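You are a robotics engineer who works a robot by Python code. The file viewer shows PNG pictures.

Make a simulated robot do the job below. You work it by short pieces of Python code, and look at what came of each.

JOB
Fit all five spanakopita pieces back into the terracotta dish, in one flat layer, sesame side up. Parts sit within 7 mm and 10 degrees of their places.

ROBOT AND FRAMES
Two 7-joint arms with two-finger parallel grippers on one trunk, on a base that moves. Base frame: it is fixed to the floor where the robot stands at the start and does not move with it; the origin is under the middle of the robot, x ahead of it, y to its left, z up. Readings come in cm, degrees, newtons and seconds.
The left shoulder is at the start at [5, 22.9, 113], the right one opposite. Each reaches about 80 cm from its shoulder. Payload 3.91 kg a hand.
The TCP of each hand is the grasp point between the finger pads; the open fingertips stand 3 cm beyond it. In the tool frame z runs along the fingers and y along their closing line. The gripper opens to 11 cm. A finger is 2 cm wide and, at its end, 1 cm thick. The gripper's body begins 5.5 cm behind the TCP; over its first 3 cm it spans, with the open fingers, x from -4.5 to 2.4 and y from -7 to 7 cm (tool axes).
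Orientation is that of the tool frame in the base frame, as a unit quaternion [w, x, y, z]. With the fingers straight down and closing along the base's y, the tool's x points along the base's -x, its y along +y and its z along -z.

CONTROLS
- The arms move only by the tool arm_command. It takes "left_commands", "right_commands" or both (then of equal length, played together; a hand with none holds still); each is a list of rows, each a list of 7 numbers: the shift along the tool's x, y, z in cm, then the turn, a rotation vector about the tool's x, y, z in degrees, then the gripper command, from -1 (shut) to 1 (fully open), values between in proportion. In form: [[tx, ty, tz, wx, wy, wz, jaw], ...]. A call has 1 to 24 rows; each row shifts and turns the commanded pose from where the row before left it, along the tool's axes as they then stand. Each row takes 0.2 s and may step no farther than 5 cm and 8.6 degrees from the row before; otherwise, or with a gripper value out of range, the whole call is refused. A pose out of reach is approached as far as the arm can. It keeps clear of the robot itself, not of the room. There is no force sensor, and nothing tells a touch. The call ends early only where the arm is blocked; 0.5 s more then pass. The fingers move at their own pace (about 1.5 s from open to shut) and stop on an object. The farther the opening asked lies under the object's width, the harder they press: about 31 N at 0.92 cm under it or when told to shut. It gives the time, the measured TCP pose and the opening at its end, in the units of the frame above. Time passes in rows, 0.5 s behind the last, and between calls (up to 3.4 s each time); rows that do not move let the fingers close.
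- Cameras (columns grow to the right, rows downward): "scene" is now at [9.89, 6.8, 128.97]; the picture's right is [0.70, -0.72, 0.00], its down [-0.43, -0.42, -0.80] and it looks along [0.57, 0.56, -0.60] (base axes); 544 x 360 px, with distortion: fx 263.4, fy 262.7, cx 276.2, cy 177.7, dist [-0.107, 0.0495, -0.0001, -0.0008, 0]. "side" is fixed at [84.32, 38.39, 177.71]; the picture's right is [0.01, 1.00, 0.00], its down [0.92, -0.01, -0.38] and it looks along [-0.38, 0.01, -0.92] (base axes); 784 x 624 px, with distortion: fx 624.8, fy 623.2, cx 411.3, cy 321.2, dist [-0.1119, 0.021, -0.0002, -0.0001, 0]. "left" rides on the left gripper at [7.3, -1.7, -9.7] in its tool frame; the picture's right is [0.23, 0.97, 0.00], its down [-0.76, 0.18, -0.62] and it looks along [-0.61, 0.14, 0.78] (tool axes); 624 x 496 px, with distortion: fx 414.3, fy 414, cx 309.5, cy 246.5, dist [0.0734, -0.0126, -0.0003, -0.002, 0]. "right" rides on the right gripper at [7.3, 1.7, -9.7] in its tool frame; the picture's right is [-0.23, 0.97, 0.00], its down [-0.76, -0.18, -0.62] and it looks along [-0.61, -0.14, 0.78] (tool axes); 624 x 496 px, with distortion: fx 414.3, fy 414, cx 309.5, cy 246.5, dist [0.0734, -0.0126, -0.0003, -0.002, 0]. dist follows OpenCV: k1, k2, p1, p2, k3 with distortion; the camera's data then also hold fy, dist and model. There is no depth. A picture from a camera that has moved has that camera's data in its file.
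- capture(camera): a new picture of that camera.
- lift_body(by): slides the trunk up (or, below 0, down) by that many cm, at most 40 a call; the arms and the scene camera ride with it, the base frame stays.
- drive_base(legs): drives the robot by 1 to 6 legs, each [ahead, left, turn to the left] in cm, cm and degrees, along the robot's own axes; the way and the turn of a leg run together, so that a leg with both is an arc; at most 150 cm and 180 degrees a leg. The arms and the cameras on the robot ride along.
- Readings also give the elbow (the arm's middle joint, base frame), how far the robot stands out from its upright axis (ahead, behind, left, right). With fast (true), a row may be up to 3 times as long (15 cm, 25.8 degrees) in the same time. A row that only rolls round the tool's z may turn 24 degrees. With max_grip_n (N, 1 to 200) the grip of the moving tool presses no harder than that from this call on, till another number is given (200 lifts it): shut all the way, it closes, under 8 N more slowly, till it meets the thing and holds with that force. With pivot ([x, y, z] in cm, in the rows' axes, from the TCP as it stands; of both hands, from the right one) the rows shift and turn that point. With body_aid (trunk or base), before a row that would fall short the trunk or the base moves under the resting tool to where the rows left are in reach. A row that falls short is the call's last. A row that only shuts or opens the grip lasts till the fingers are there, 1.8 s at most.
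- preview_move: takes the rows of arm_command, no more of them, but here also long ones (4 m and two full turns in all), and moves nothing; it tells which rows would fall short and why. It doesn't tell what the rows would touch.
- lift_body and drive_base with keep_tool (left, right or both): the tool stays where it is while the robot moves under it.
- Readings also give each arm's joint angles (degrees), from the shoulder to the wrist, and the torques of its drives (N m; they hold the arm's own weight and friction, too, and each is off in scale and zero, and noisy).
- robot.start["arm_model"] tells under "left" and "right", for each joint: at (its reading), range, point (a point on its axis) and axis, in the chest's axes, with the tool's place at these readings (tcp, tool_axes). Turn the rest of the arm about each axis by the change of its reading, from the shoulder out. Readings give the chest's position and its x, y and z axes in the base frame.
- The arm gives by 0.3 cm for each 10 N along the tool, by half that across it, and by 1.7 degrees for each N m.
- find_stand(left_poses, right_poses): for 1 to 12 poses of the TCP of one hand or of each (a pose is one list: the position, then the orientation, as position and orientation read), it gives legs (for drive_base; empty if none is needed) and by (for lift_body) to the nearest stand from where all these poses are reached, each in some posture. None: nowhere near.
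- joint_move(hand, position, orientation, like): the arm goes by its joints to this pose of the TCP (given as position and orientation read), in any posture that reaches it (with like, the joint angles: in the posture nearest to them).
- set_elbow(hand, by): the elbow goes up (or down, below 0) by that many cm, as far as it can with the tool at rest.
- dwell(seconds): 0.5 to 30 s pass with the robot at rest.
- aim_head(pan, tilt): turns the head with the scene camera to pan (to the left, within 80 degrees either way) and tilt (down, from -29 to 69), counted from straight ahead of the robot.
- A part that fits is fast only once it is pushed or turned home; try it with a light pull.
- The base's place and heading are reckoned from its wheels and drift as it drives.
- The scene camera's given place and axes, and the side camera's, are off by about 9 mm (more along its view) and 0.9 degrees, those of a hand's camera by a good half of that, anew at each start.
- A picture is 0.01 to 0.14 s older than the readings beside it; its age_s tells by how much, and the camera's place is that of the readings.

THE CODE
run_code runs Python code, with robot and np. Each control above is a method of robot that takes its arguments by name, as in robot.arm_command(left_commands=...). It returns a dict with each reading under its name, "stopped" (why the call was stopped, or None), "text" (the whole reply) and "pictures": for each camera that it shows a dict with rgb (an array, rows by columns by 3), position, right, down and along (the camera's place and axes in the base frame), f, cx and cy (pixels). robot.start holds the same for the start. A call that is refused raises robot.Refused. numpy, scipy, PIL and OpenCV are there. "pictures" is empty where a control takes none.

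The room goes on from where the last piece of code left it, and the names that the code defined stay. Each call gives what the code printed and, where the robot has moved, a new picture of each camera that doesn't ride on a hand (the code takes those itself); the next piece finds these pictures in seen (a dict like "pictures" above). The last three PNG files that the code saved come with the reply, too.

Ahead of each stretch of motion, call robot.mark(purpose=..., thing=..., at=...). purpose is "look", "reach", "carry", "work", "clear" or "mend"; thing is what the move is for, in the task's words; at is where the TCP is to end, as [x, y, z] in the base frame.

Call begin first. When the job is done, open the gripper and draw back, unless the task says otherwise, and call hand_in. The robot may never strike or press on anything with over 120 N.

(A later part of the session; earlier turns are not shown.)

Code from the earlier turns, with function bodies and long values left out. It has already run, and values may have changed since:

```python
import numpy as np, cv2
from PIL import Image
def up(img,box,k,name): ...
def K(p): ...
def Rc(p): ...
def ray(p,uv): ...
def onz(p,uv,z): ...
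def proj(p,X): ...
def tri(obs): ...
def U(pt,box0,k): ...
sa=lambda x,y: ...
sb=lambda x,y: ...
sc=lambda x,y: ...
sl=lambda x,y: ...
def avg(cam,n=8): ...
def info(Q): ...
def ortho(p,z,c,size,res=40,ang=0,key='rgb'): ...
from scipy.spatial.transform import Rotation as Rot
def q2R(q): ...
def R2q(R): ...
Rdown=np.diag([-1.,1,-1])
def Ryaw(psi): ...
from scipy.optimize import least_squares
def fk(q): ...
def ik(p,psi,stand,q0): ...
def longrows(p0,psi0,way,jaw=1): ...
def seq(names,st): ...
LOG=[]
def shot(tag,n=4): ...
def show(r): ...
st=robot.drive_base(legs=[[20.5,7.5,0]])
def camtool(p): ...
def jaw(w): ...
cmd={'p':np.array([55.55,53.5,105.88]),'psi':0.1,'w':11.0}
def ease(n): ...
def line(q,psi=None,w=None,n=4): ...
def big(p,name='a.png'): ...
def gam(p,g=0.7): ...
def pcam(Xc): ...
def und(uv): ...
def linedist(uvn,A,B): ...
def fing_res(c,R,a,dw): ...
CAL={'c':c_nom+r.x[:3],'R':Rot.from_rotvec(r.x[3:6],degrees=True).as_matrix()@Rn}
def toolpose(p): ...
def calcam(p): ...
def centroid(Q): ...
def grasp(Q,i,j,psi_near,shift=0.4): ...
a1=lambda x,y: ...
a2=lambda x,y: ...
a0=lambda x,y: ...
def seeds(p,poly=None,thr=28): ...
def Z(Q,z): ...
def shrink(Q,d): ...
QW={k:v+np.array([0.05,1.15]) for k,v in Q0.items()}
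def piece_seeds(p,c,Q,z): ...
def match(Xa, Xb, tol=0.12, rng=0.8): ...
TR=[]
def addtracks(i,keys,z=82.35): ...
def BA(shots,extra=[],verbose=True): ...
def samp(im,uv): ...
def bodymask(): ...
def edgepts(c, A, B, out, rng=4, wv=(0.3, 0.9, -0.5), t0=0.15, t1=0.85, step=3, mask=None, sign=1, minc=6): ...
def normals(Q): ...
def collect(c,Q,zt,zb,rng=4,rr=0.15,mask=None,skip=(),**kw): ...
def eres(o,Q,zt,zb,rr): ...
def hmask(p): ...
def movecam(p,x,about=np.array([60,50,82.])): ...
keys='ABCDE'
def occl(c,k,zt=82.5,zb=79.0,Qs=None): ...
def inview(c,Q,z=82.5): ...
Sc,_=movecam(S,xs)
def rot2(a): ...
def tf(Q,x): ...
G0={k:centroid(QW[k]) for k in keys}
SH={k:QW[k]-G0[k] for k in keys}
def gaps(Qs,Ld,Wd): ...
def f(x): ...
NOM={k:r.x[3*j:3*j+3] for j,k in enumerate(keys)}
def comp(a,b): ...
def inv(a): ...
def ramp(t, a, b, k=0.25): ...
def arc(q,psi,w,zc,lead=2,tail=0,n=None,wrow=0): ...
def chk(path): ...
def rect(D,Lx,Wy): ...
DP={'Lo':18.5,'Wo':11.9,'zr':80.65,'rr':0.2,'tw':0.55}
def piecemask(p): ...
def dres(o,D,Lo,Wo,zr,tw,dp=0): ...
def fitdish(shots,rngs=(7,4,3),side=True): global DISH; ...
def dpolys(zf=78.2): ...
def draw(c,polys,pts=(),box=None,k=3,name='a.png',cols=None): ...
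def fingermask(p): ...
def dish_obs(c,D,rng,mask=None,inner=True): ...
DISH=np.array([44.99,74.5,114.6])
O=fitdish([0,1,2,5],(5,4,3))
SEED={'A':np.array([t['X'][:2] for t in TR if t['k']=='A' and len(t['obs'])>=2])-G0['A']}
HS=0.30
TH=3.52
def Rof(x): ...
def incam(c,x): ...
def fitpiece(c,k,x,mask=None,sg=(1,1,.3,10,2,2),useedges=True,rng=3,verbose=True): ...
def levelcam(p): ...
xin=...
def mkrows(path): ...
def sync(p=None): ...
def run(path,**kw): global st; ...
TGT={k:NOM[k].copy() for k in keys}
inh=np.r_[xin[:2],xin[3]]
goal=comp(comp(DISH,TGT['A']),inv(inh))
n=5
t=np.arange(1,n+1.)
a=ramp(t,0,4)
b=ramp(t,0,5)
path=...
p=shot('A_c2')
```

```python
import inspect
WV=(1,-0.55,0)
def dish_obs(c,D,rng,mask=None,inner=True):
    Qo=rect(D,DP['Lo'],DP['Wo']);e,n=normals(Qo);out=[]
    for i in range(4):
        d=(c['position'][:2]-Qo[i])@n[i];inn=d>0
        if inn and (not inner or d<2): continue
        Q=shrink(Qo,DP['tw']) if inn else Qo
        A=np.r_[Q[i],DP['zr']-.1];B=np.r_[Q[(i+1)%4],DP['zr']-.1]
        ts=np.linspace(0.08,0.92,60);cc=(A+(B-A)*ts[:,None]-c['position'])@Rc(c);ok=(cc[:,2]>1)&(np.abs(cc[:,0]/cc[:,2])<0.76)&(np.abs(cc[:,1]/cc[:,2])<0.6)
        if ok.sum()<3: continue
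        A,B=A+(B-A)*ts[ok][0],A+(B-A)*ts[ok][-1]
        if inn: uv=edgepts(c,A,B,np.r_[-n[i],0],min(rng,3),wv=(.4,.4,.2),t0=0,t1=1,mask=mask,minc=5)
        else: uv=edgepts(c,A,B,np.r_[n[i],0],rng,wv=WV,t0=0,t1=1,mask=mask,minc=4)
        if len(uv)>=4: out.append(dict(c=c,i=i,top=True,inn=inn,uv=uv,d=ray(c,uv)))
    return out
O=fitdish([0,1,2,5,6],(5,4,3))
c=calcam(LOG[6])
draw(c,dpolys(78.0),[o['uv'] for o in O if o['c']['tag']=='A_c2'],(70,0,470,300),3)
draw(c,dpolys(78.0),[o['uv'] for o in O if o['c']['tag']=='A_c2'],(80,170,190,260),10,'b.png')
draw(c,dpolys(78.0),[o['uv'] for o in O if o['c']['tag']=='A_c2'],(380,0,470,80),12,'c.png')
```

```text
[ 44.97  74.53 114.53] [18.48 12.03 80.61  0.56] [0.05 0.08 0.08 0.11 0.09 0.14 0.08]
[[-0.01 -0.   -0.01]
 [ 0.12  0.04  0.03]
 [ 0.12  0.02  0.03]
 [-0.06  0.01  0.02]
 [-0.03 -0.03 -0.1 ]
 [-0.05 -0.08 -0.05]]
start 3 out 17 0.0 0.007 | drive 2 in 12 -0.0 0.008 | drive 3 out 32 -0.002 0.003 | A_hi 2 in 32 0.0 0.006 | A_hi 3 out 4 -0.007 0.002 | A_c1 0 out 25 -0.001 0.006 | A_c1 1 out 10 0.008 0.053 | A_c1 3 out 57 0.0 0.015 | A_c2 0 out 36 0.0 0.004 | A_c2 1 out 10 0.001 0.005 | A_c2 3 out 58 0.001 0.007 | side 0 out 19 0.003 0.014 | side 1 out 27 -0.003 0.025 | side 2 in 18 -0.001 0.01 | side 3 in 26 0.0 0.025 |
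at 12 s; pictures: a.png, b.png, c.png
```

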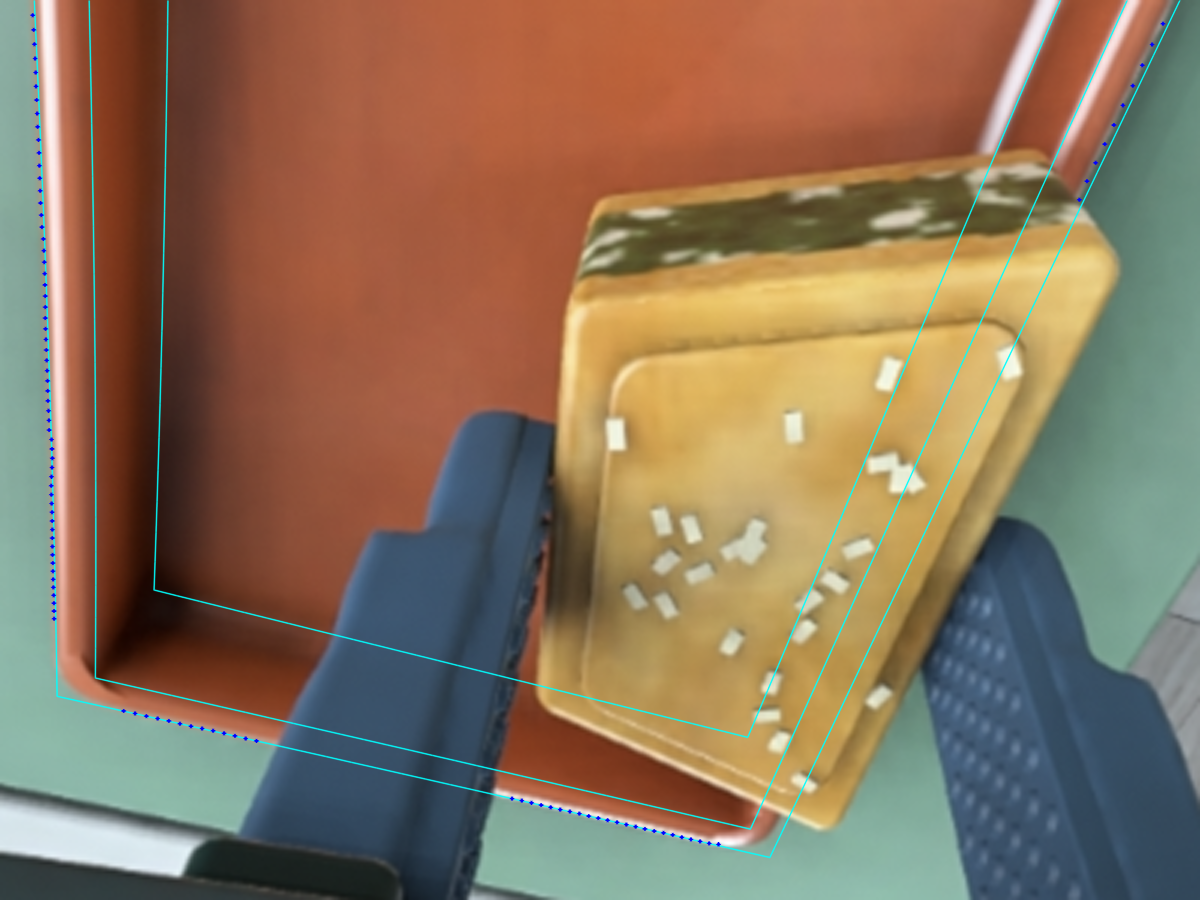

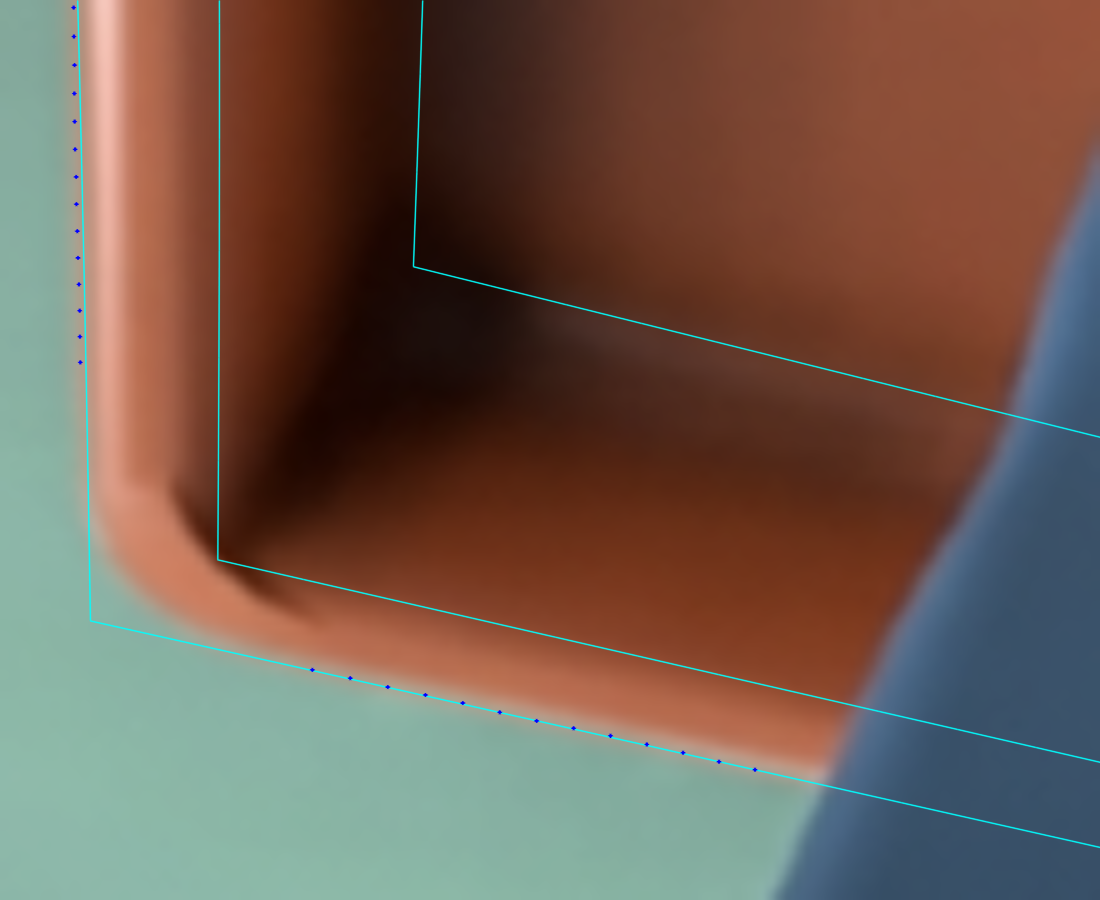

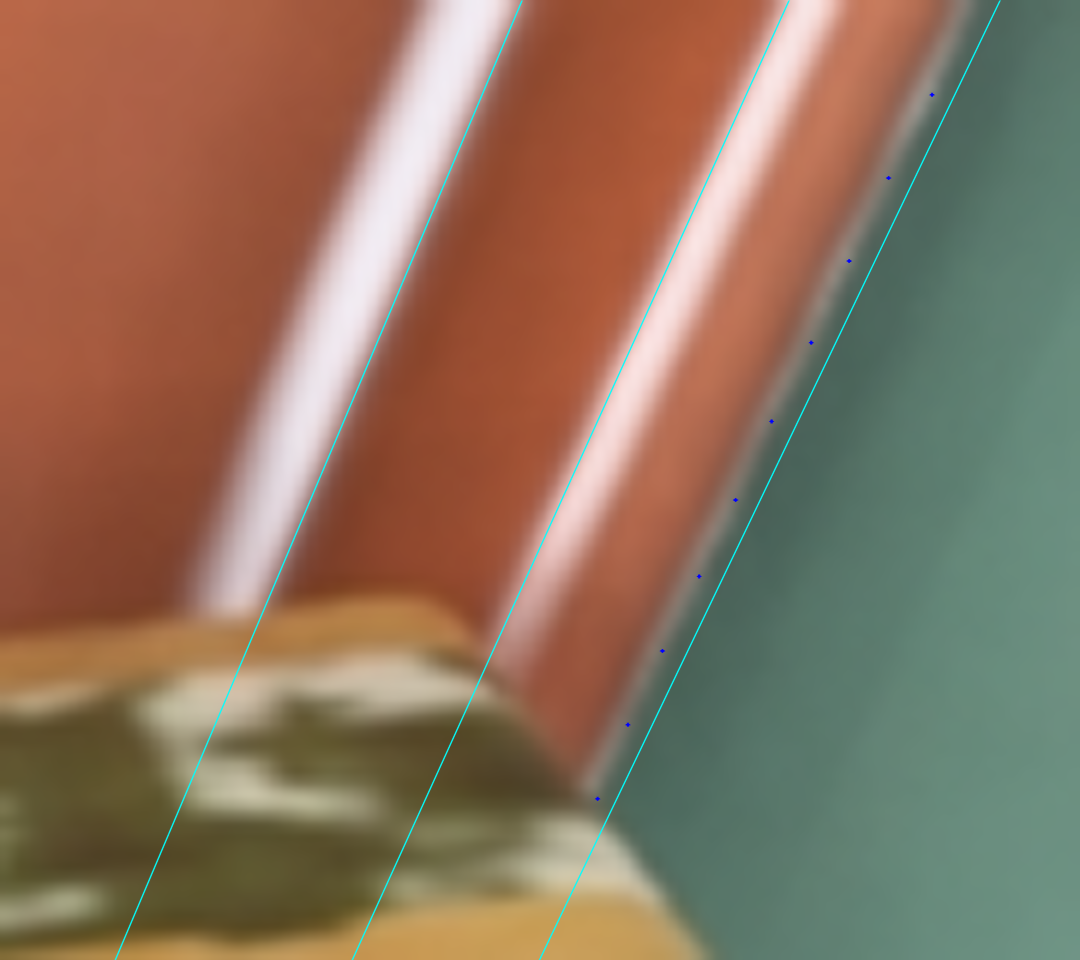

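```python
def relock(i,rngs=(5,3),sg=(.1,.1,.1)):
    # shift the shot's pose so that the dish rim fits
    p=LOG[i];t0,Rt=toolpose(p);p['pose']=(t0,Rt)
    for rng in rngs:
        O=dish_obs(calcam(p),DISH,rng,hmask(p)|piecemask(p));base=p['pose'][0]-t0
        res=lambda d:[dres(o,DISH,DP['Lo'],DP['Wo'],DP['zr'],DP['tw'],d-base) for o in O]
        r=least_squares(lambda d:np.concatenate([e/0.025*min(1,np.sqrt(4/len(e))) for e in res(d)]+[d/sg]),base,loss='soft_l1')
        p['pose']=(t0+r.x,Rt)
    print('relock',r.x,[(o['i'],o['inn'],len(e),float(e.mean().round(3)),float(e.std().round(3))) for o,e in zip(O,res(r.x))])
    return O
def toworld(p,x):
    t,Rt=p.get('pose') or toolpose(p);M=Rt@Rdown.T;R=M@Rof(x);e=Rot.from_matrix(R).as_euler('xyz',degrees=True)
    return np.r_[t+M@x[:3],e[2],e[0],e[1]]
def indish(xw):
    d=comp(inv(DISH),np.r_[xw[:2],xw[3]]);return d
def report(P):
    Qs={k:tf(SH[k],v) for k,v in P.items()}
    for k,v in P.items():
        d=v-NOM[k];d[2]=(d[2]+180)%360-180;print(k,'off nominal',d)
    print({n:v.round(2).tolist() for n,v in gaps(Qs,DP['Lo']-2*DP['tw'],DP['Wo']-2*DP['tw']).items()})
relock(6)
xin=fitpiece(levelcam(LOG[6]),'A',[-.4,.2,-2.11,-.9,0,0],hmask(LOG[6]),sg=(1,1,.1,10,.5,.5),useedges=False)
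xw=toworld(LOG[6],xin);print(xw);report({'A':indish(xw)})
sync()
TGT['A']=NOM['A']+[0,0.06,0]
goal=comp(comp(DISH,TGT['A']),inv(np.r_[xin[:2],xin[3]]));print(goal)
def down(goal,z,n=5,na=2,w=0):
    t=np.arange(1,n+1.);a=ramp(t,0,na);b=ramp(t,0,n,0.35)
    return [(np.r_[cmd['p'][:2]+(goal[:2]-cmd['p'][:2])*a[i],cmd['p'][2]+(z-cmd['p'][2])*b[i]],cmd['psi']+(goal[2]-cmd['psi'])*a[i],w) for i in range(n)]
goal[2]+=360*np.round((cmd['psi']-goal[2])/360)
r=run(down(goal,83.8))
p=shot('A_set');big(p);print(toolpose(p)[0]);relock(7)
xin2=fitpiece(levelcam(p),'A',xin,hmask(p),sg=(1,1,.3,10,2,2),useedges=False)
xw=toworld(p,xin2);print(xw);report({'A':indish(xw)})
```

```text
relock [-0.03 -0.03 -0.1 ] [(0, np.False_, 36, 0.0, 0.004), (1, np.False_, 10, 0.002, 0.015), (3, np.False_, 58, 0.002, 0.007)]
A [-0.41  0.2  -2.08 -0.94 -0.37 -0.03] seeds 21 rms 0.3 []
[ 41.74  74.06  84.87 118.41  -0.14   0.02]
A off nominal [0.17 0.12 0.28]
{'A3w': [0.21, 0.22]}
sync [-0.07  0.09 -0.06] -0.05 tilt [-0.17 -0.14]
[ 41.84  74.39 119.06]
stopped None; clock 13.6; left_position [42.1, 74.27, 84.16]; left_grip_width 4.65; left_joint angles [-42.3, 59.7, 53.2, 84.3, 67.4, -94.3, 89.8]; cmd [41.84 74.39 83.8 ] 119.06
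[42.07 74.26 84.05]
relock [-0.04 -0.02  0.06] [(1, np.False_, 35, -0.008, 0.042), (3, np.False_, 57, -0.001, 0.005)]
A [-0.39  0.21 -2.1  -0.93 -0.68 -0.2 ] seeds 20 rms 0.44 []
[ 42.04  73.8   82.01 118.44  -0.49  -0.23]
A off nominal [-0.2  -0.04  0.32]
{'A3w': [0.36, 0.38]}
at 14 s; pictures: scene, side, a.png
```

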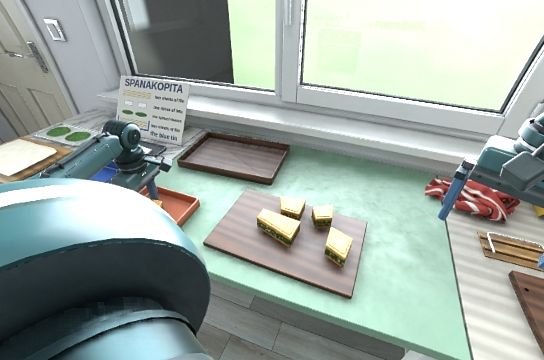

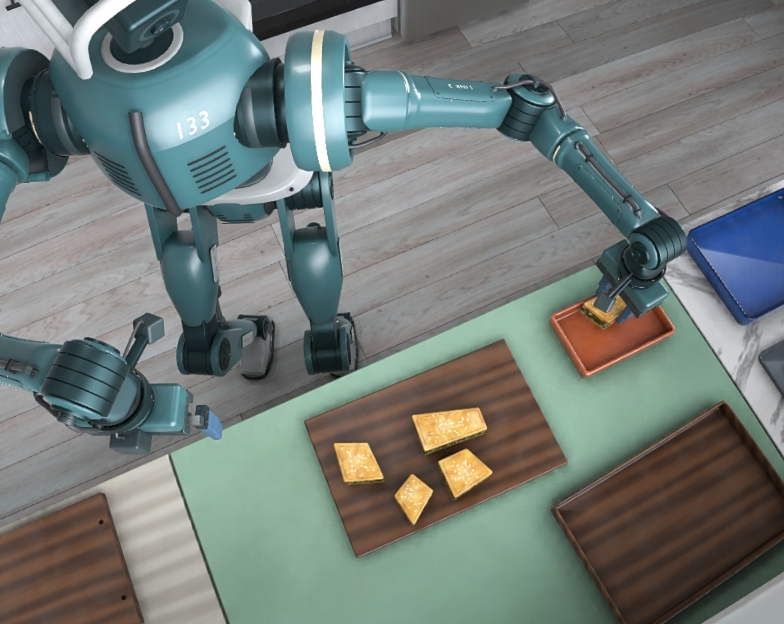

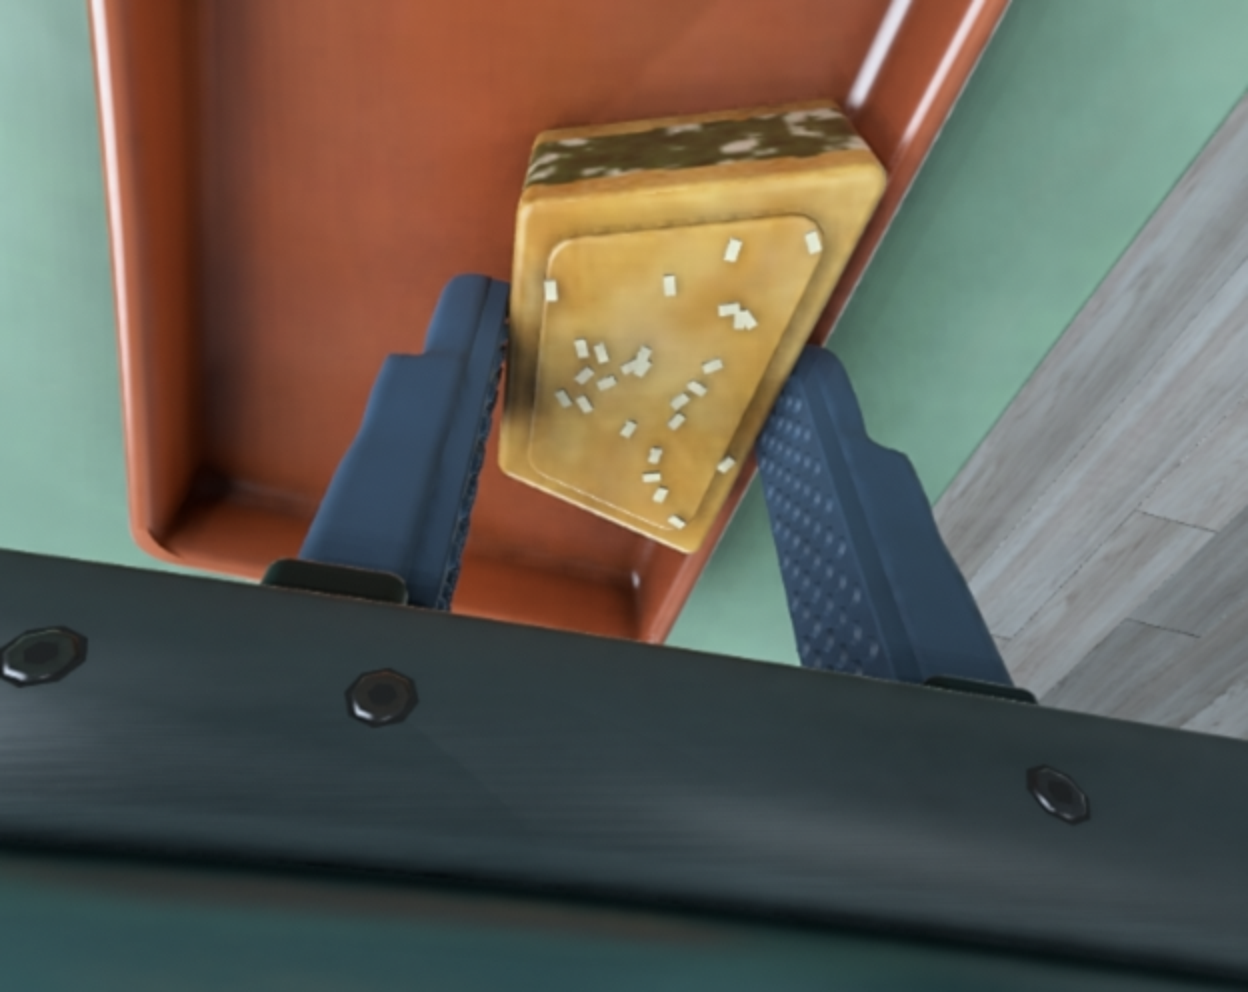

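```python
print(st['text'])
ref=piece_seeds(LOG[4],incam(levelcam(LOG[4]),xin),SH['A'],HS)
for i in (5,6,7):
    sd=piece_seeds(LOG[i],incam(levelcam(LOG[i]),xin),SH['A'],HS)
    D=np.linalg.norm(ref[:,None,:2]-sd[None,:,:2],axis=2);ok=D.min(1)<2;d=sd[D.argmin(1)[ok],:2]-ref[ok,:2];print(i,np.median(d,0),d.std(0))
    # body screws as reference
    for (u,v) in [(191,348),(529,396)]:
        a=cv2.cvtColor(LOG[4]['f32'][v-25:v+25,u-25:u+25],cv2.COLOR_RGB2GRAY);b=cv2.cvtColor(LOG[i]['f32'][v-25:v+25,u-25:u+25],cv2.COLOR_RGB2GRAY)
        print('   ',np.round(cv2.phaseCorrelate(a,b)[0],2),end='')
    print()
c=calcam(LOG[7])
draw(c,dpolys(78.4),[],(40,0,520,330),3)
```

```text
clock: 13.6
left_position: [42.1, 74.27, 84.16]
left_orientation: [0.001, 0.863, -0.506, -0.002]
left_grip_width: 4.65
left_joint angles: [-42.3, 59.7, 53.2, 84.3, 67.4, -94.3, 89.8]
left_joint torques: [-0.97, 11.5, 4.31, 2.45, 0.34, 0.05, 0.06]
left_elbow: [16.9, 57.69, 101.73]
right_position: [67.13, 9.85, 105.13]
right_orientation: [0.001, 0.0, 1.0, 0.0]
right_grip_width: 10.99
right_joint angles: [88.1, 4.7, -66.1, 78.8, 83.1, -112.8, 72.4]
right_joint torques: [15.46, -0.11, 7.35, 3.11, -0.06, -0.04, -0.1]
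right_elbow: [56.77, -16.34, 112.88]
left joints allow a turn about the tool's z of: [260.0, -100.0]
trunk travel left (down, up): [-35.0, 15.3]
robot x, y, heading: [20.26, 7.51, 0.0]
stands out: [50.9, 29.5, 71.5, 30.3]
chest position: [20.66, 7.38, 112.98]
chest axes: [[1.0, 0.0038, 0.0004], [-0.0038, 1.0, 0.0007], [-0.0004, -0.0007, 1.0]]
head pan, tilt: [44.3, 36.8]
5 [-0.17 -0.04] [0.44 0.22]
    [-3.62 -0.88]    [-1.2   6.42]
6 [-0.15  0.  ] [0.46 0.3 ]
    [-3.01 -0.39]    [-6.81 17.19]
7 [0.12 0.14] [0.45 0.29]
    [-2.75 -0.52]    [-5.72  8.54]
at 14 s; pictures: a.png
```

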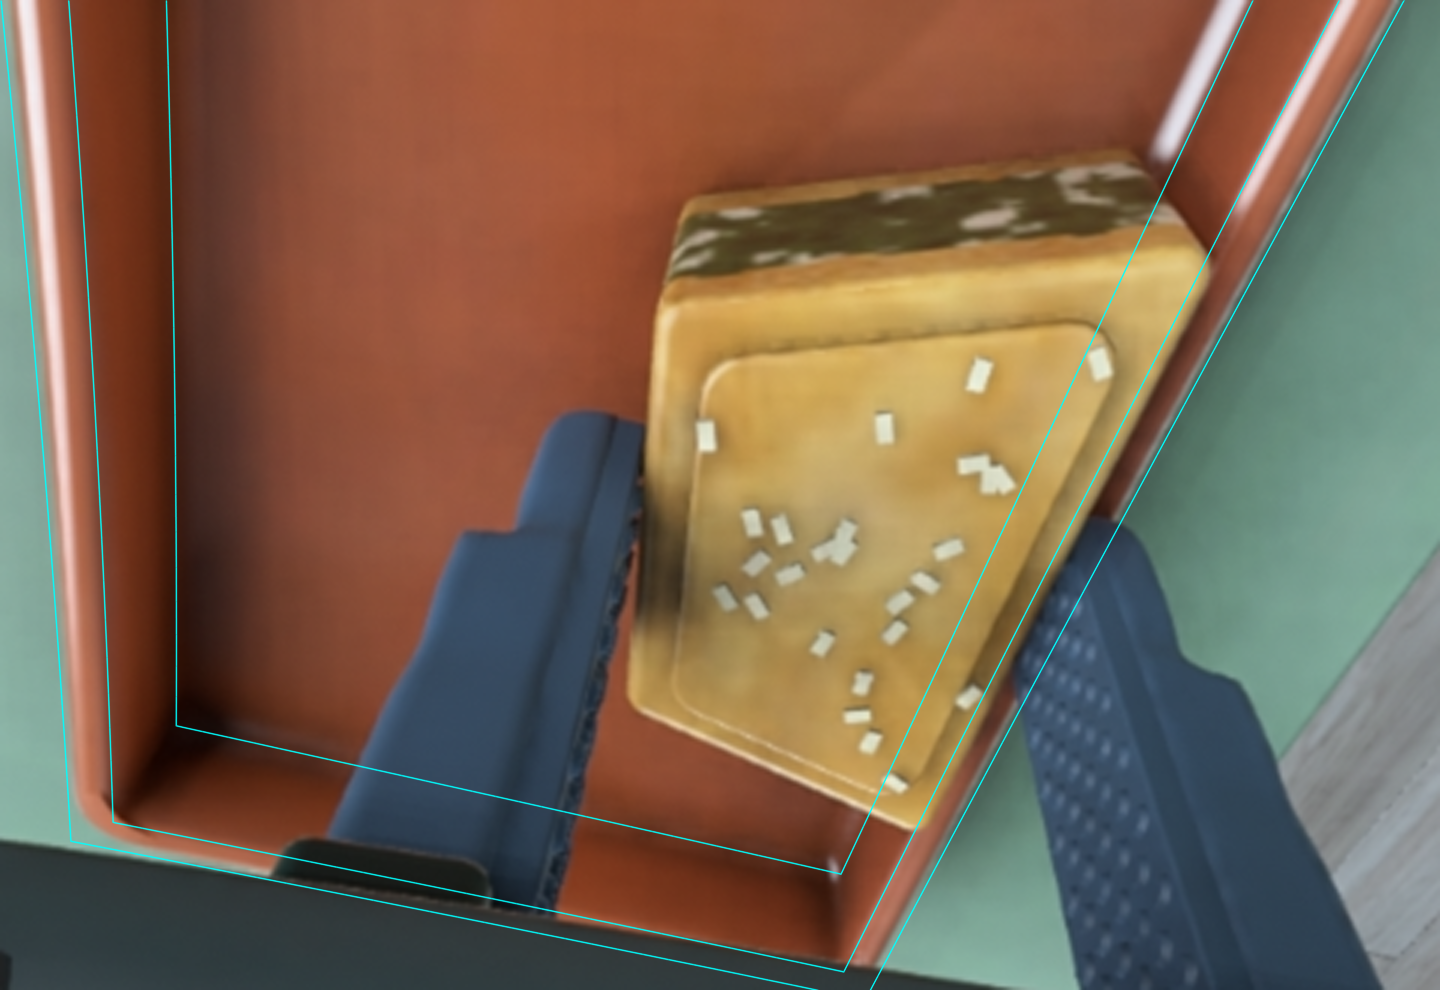

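```python
BM=np.zeros((496,624),np.uint8);cv2.fillPoly(BM,[np.array([[0,270],[100,281],[312,313],[624,366],[624,496],[0,496]])],1);BM=BM>0
p=LOG[7];c=calcam(p)
Qo=rect(DISH,DP['Lo'],DP['Wo'])
A=np.r_[Qo[0],DP['zr']-.1];B=np.r_[Qo[1],DP['zr']-.1]
uv=edgepts(c,A,B,np.r_[normals(Qo)[1][0],0],4,wv=WV,t0=0.08,t1=0.25,step=2)
o=dict(c=c,i=0,top=True,inn=False,uv=uv,d=ray(c,uv));print(dres(o,DISH,DP['Lo'],DP['Wo'],DP['zr'],DP['tw']))
draw(c,dpolys(78.4),[uv],(55,240,155,300),12)
print(toolpose(p)[0],p['tp'],p['position']-toolpose(p)[1]@[7.25,-1.67,-9.8],np.degrees(toolpose(p)[1][:2,2]))
for q in LOG: print(q['tag'],camtool(q)[0])
```

```text
[-0.02 -0.02 -0.02 -0.02 -0.02 -0.02 -0.02 -0.02 -0.02 -0.02 -0.02 -0.02 -0.01 -0.    0.03  0.03  0.03  0.03 -0.09]
[42.07 74.26 84.05] [42.1  74.27 84.16] [42.   74.28 83.94] [-0.18 -0.07]
start [ 7.12 -1.72 -9.84]
drive [ 7.16 -1.61 -9.84]
A_hi [ 7.28 -1.49 -9.73]
A_lo [ 7.2  -1.57 -9.84]
A_grip [ 7.24 -1.63 -9.83]
A_c1 [ 7.26 -1.72 -9.72]
A_c2 [ 7.38 -1.76 -9.82]
A_set [ 7.17 -1.6  -9.59]
at 14 s; pictures: a.png
```

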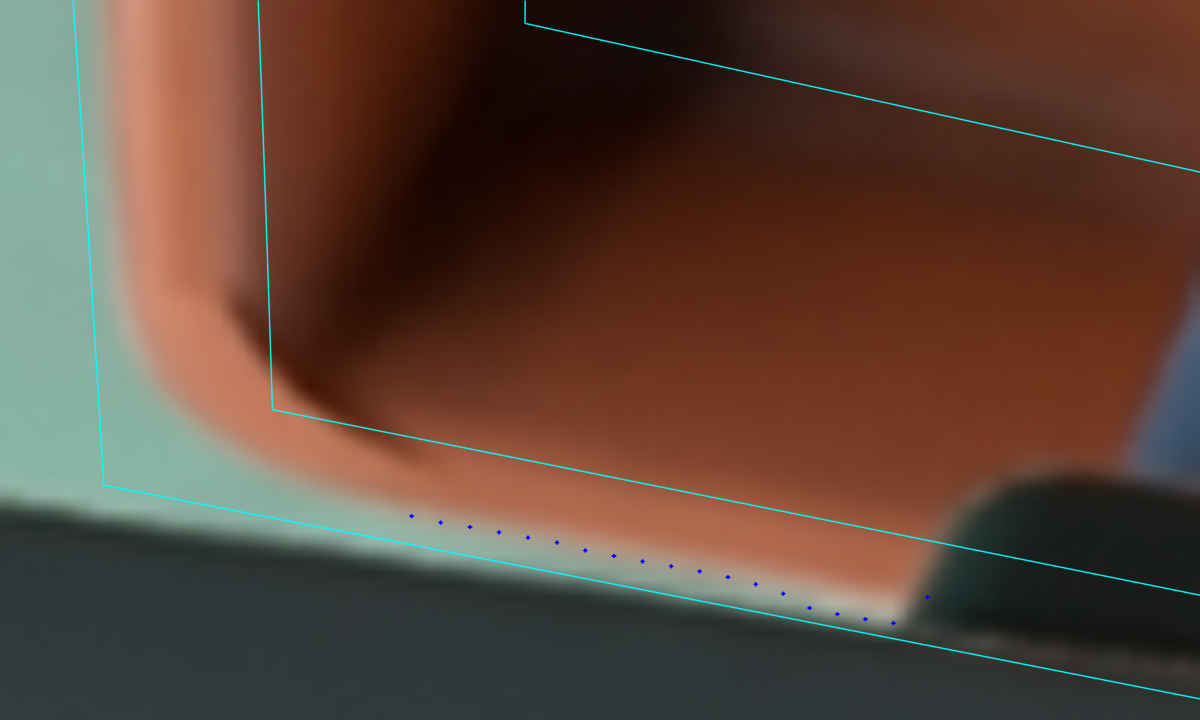

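```python
sync()
d=rot2(DISH[2])@np.array([0.2,0.1])
q=cmd['p']+[d[0],d[1],0.2]
r=run([(cmd['p']+[d[0]*.3,d[1]*.3,.2],cmd['psi']-.1,0),(q,cmd['psi']-.25,0)])
p=shot('A_set2');print(toolpose(p)[0]);relock(8)
xin2=fitpiece(levelcam(p),'A',xin,hmask(p),sg=(1,1,.3,10,2,2),useedges=False)
xw=toworld(p,xin2);print(xw);report({'A':indish(xw)})
print(st['left_joint torques'])
sd=piece_seeds(p,incam(levelcam(p),xin),SH['A'],HS)
D=np.linalg.norm(ref[:,None,:2]-sd[None,:,:2],axis=2);ok=D.min(1)<2;d=sd[D.argmin(1)[ok],:2]-ref[ok,:2];print(np.median(d,0))
big(p)
```

```text
sync [ 0.2  -0.15  0.31] 0.31 tilt [-0.18 -0.07]
stopped None; clock 14.4; left_position [41.82, 74.36, 84.02]; left_grip_width 4.65; left_joint angles [-42.4, 59.3, 53.8, 84.3, 67.6, -94.2, 88.7]; cmd [41.86 74.38 84.31] 119.12
[41.9  74.33 84.05]
relock [-0.   -0.    0.06] [(1, np.False_, 31, -0.007, 0.041), (3, np.False_, 58, -0.001, 0.009)]
A [-0.4   0.2  -2.07 -0.9  -0.69 -0.47] seeds 20 rms 0.39 []
[ 41.92  73.87  82.05 117.99  -0.88  -0.11]
A off nominal [-0.08  0.03 -0.13]
{'A3w': [0.32, 0.28]}
[-1.51, 12.4, 5.48, 1.68, -0.41, -0.04, -0.01]
[-0.06  0.21]
at 14 s; pictures: scene, side, a.png
```

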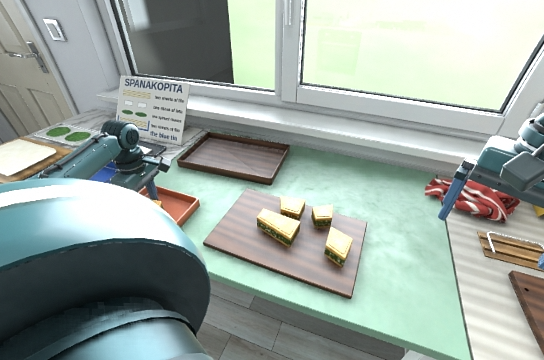

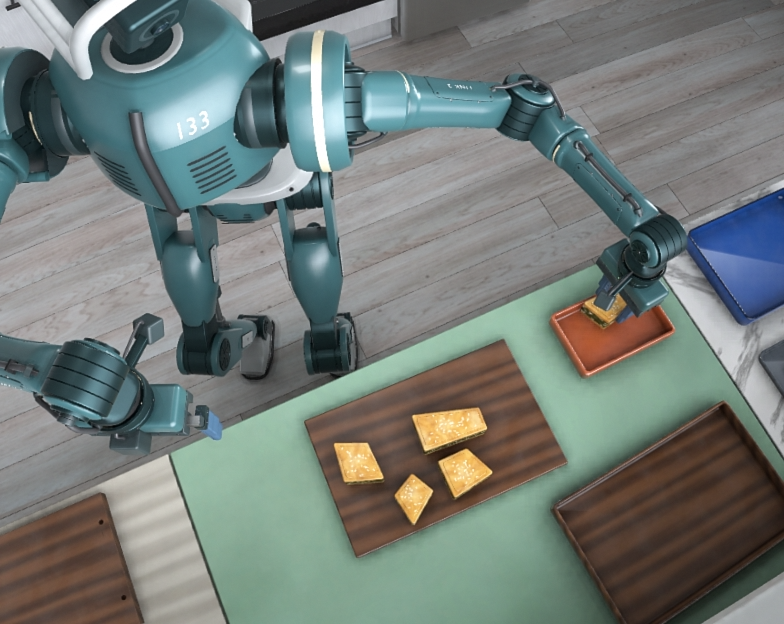

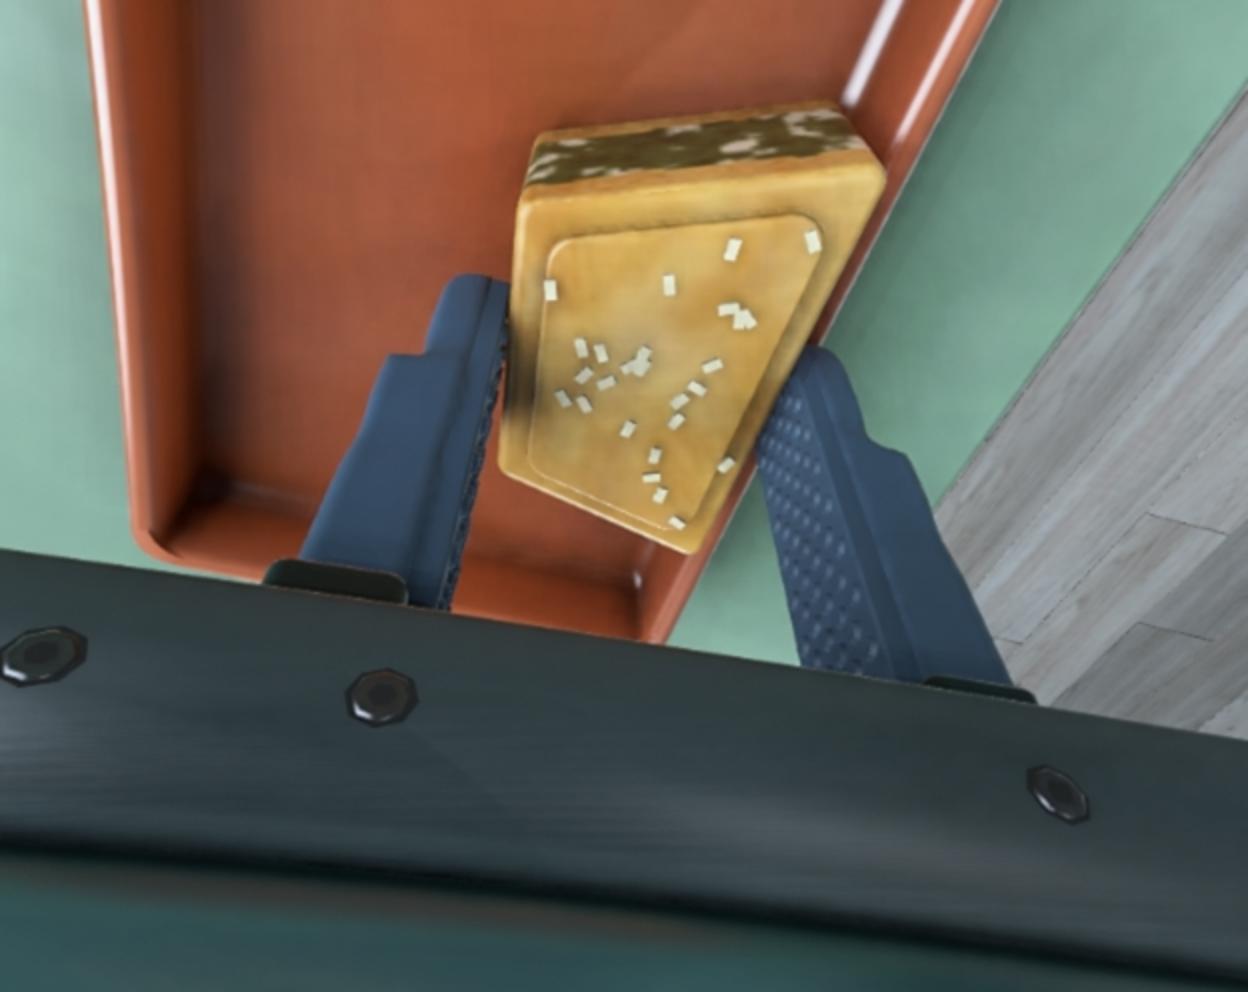

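```python
PL={'A':indish(xw)}
cmd.update(p=np.array([41.72,74.48,84.02]),psi=118.8,R=None)
gC=grasp(QW['C'],1,3,118)
def release(w,q,psi,wnext,zc=89.5):
    p0=cmd['p'].copy();keep=dict(cmd)
    first=[(p0,cmd['psi'],w),(p0+[0,0,0.9],cmd['psi'],w),(p0+[0,0,2.6],cmd['psi'],w)]
    q=np.array(q,float);dps=psi-cmd['psi'];dist=np.linalg.norm((q-p0)[:2])
    n=int(np.ceil(max(abs(dps)/8.4/0.88,dist/3.8/0.72,4)));t=np.arange(1,n+1.)
    a=ramp(t,0,n,0.28);b=ramp(t,0,n,0.12);z0=p0[2]+2.6
    up_=np.sin(np.clip(t/3,0,1)*np.pi/2);dn=ramp(t,n-4,n,0.3)
    rest=[(np.r_[p0[:2]+(q-p0)[:2]*a[i],z0+(zc-z0)*up_[i]+(q[2]-zc)*dn[i]],cmd['psi']+dps*b[i],wnext) for i in range(n)]
    return first,rest
first,rest=release(5.7,[*gC[0],87.0],gC[1],6.6,90)
for x in first+rest: print(x[0],round(x[1],1),x[2])
chk(first+rest)
robot.mark(purpose='clear',thing='first spanakopita piece',at=[float(v) for v in first[-1][0]])
r=run(first)
p=shot('A_rel');relock(9);xa=fitpiece(calcam(p),'A',xw,hmask(p),sg=(1,1,.15,10,.3,.3));PL['A']=indish(xa);report(PL)
big(p,'b.png')
```

```text
grasp [68.93 47.88] psi 117.2 width 5.49 max 5.63 along edges 3.5 1.73 of [7.   4.85] G [69.24 47.6 ]
[41.72 74.48 84.02] 118.8 5.7
[41.72 74.48 84.92] 118.8 5.7
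[41.72 74.48 86.62] 118.8 5.7
[42.06 74.14 88.31] 118.8 6.6
[43.1  73.13 89.55] 118.7 6.6
[44.82 71.45 90.  ] 118.5 6.6
[47.23 69.1  90.  ] 118.4 6.6
[49.92 66.46 90.  ] 118.3 6.6
[52.62 63.82 90.  ] 118.1 6.6
[55.32 61.18 90.  ] 118.0 6.6
[58.02 58.54 90.  ] 117.9 6.6
[60.72 55.9  90.  ] 117.8 6.6
[63.42 53.27 90.  ] 117.6 6.6
[65.83 50.91 89.55] 117.5 6.6
[67.55 49.23 88.5 ] 117.4 6.6
[68.58 48.22 87.45] 117.3 6.6
[68.93 47.88 87.  ] 117.2 6.6
17 max step 3.77 0.13 every row is in reach
stopped None; clock 15.7; left_position [41.68, 74.49, 86.62]; left_grip_width 5.67; left_joint angles [-43.1, 59.7, 58.1, 85.8, 67.7, -98.3, 88.8]; cmd [41.72 74.48 86.62] 118.8
relock [ 0.   -0.11  0.05] [(0, np.False_, 34, 0.001, 0.003), (1, np.False_, 59, -0.005, 0.03), (3, np.False_, 58, -0.002, 0.015)]
A [ 41.93  73.86  82.06 117.89  -0.53  -0.22] seeds 22 rms 0.17 [(0, np.False_, 29, -0.006), (1, np.True_, 29, 0.015), (2, np.True_, 22, -0.003), (3, np.True_, 48, 0.012)]
A off nominal [-0.09  0.03 -0.23]
{'A3w': [0.33, 0.27]}
at 16 s; pictures: scene, side, b.png
```

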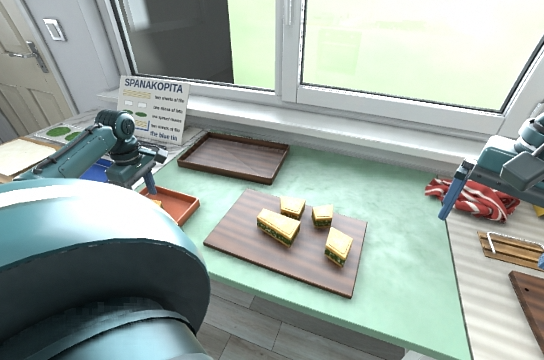

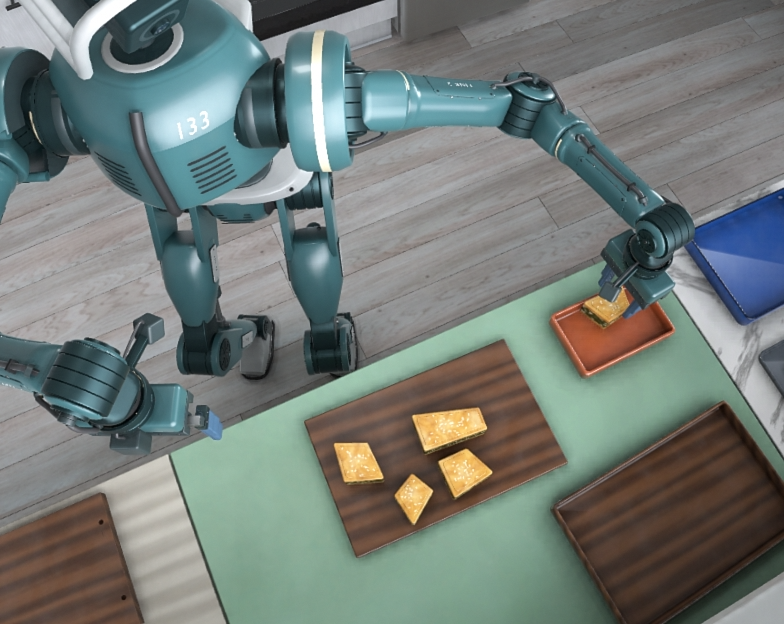

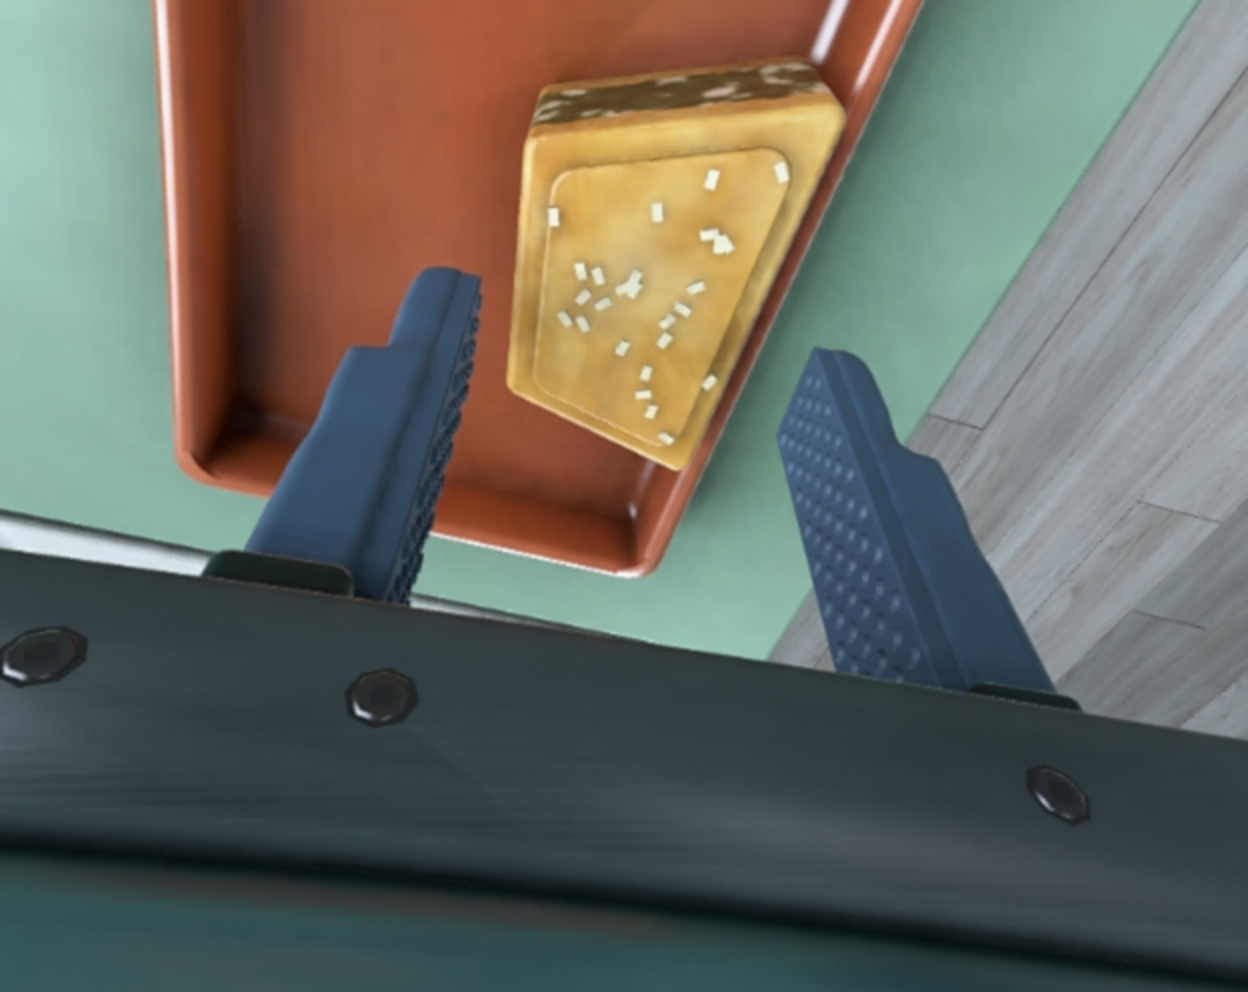

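```python
robot.mark(purpose='reach',thing='second spanakopita piece',at=[float(gC[0][0]),float(gC[0][1]),84.55])
r=run(rest)
p=shot('C_lo');print(toolpose(p)[0],st['left_elbow'])
c=calcam(p)
draw(c,[Z(QW[k],82.5) for k in 'BCD']+[Z(QW['C'],79)],[],None,2)
```

```text
stopped None; clock 18.9; left_position [69.08, 47.72, 86.83]; left_grip_width 6.55; left_joint angles [-61.1, 128.4, 30.9, 86.4, 113.4, -57.7, 135.7]; cmd [68.93 47.88 87.  ] 117.22
[69.04 47.73 86.85] [43.86, 54.46, 121.39]
at 19 s; pictures: scene, side, a.png
```

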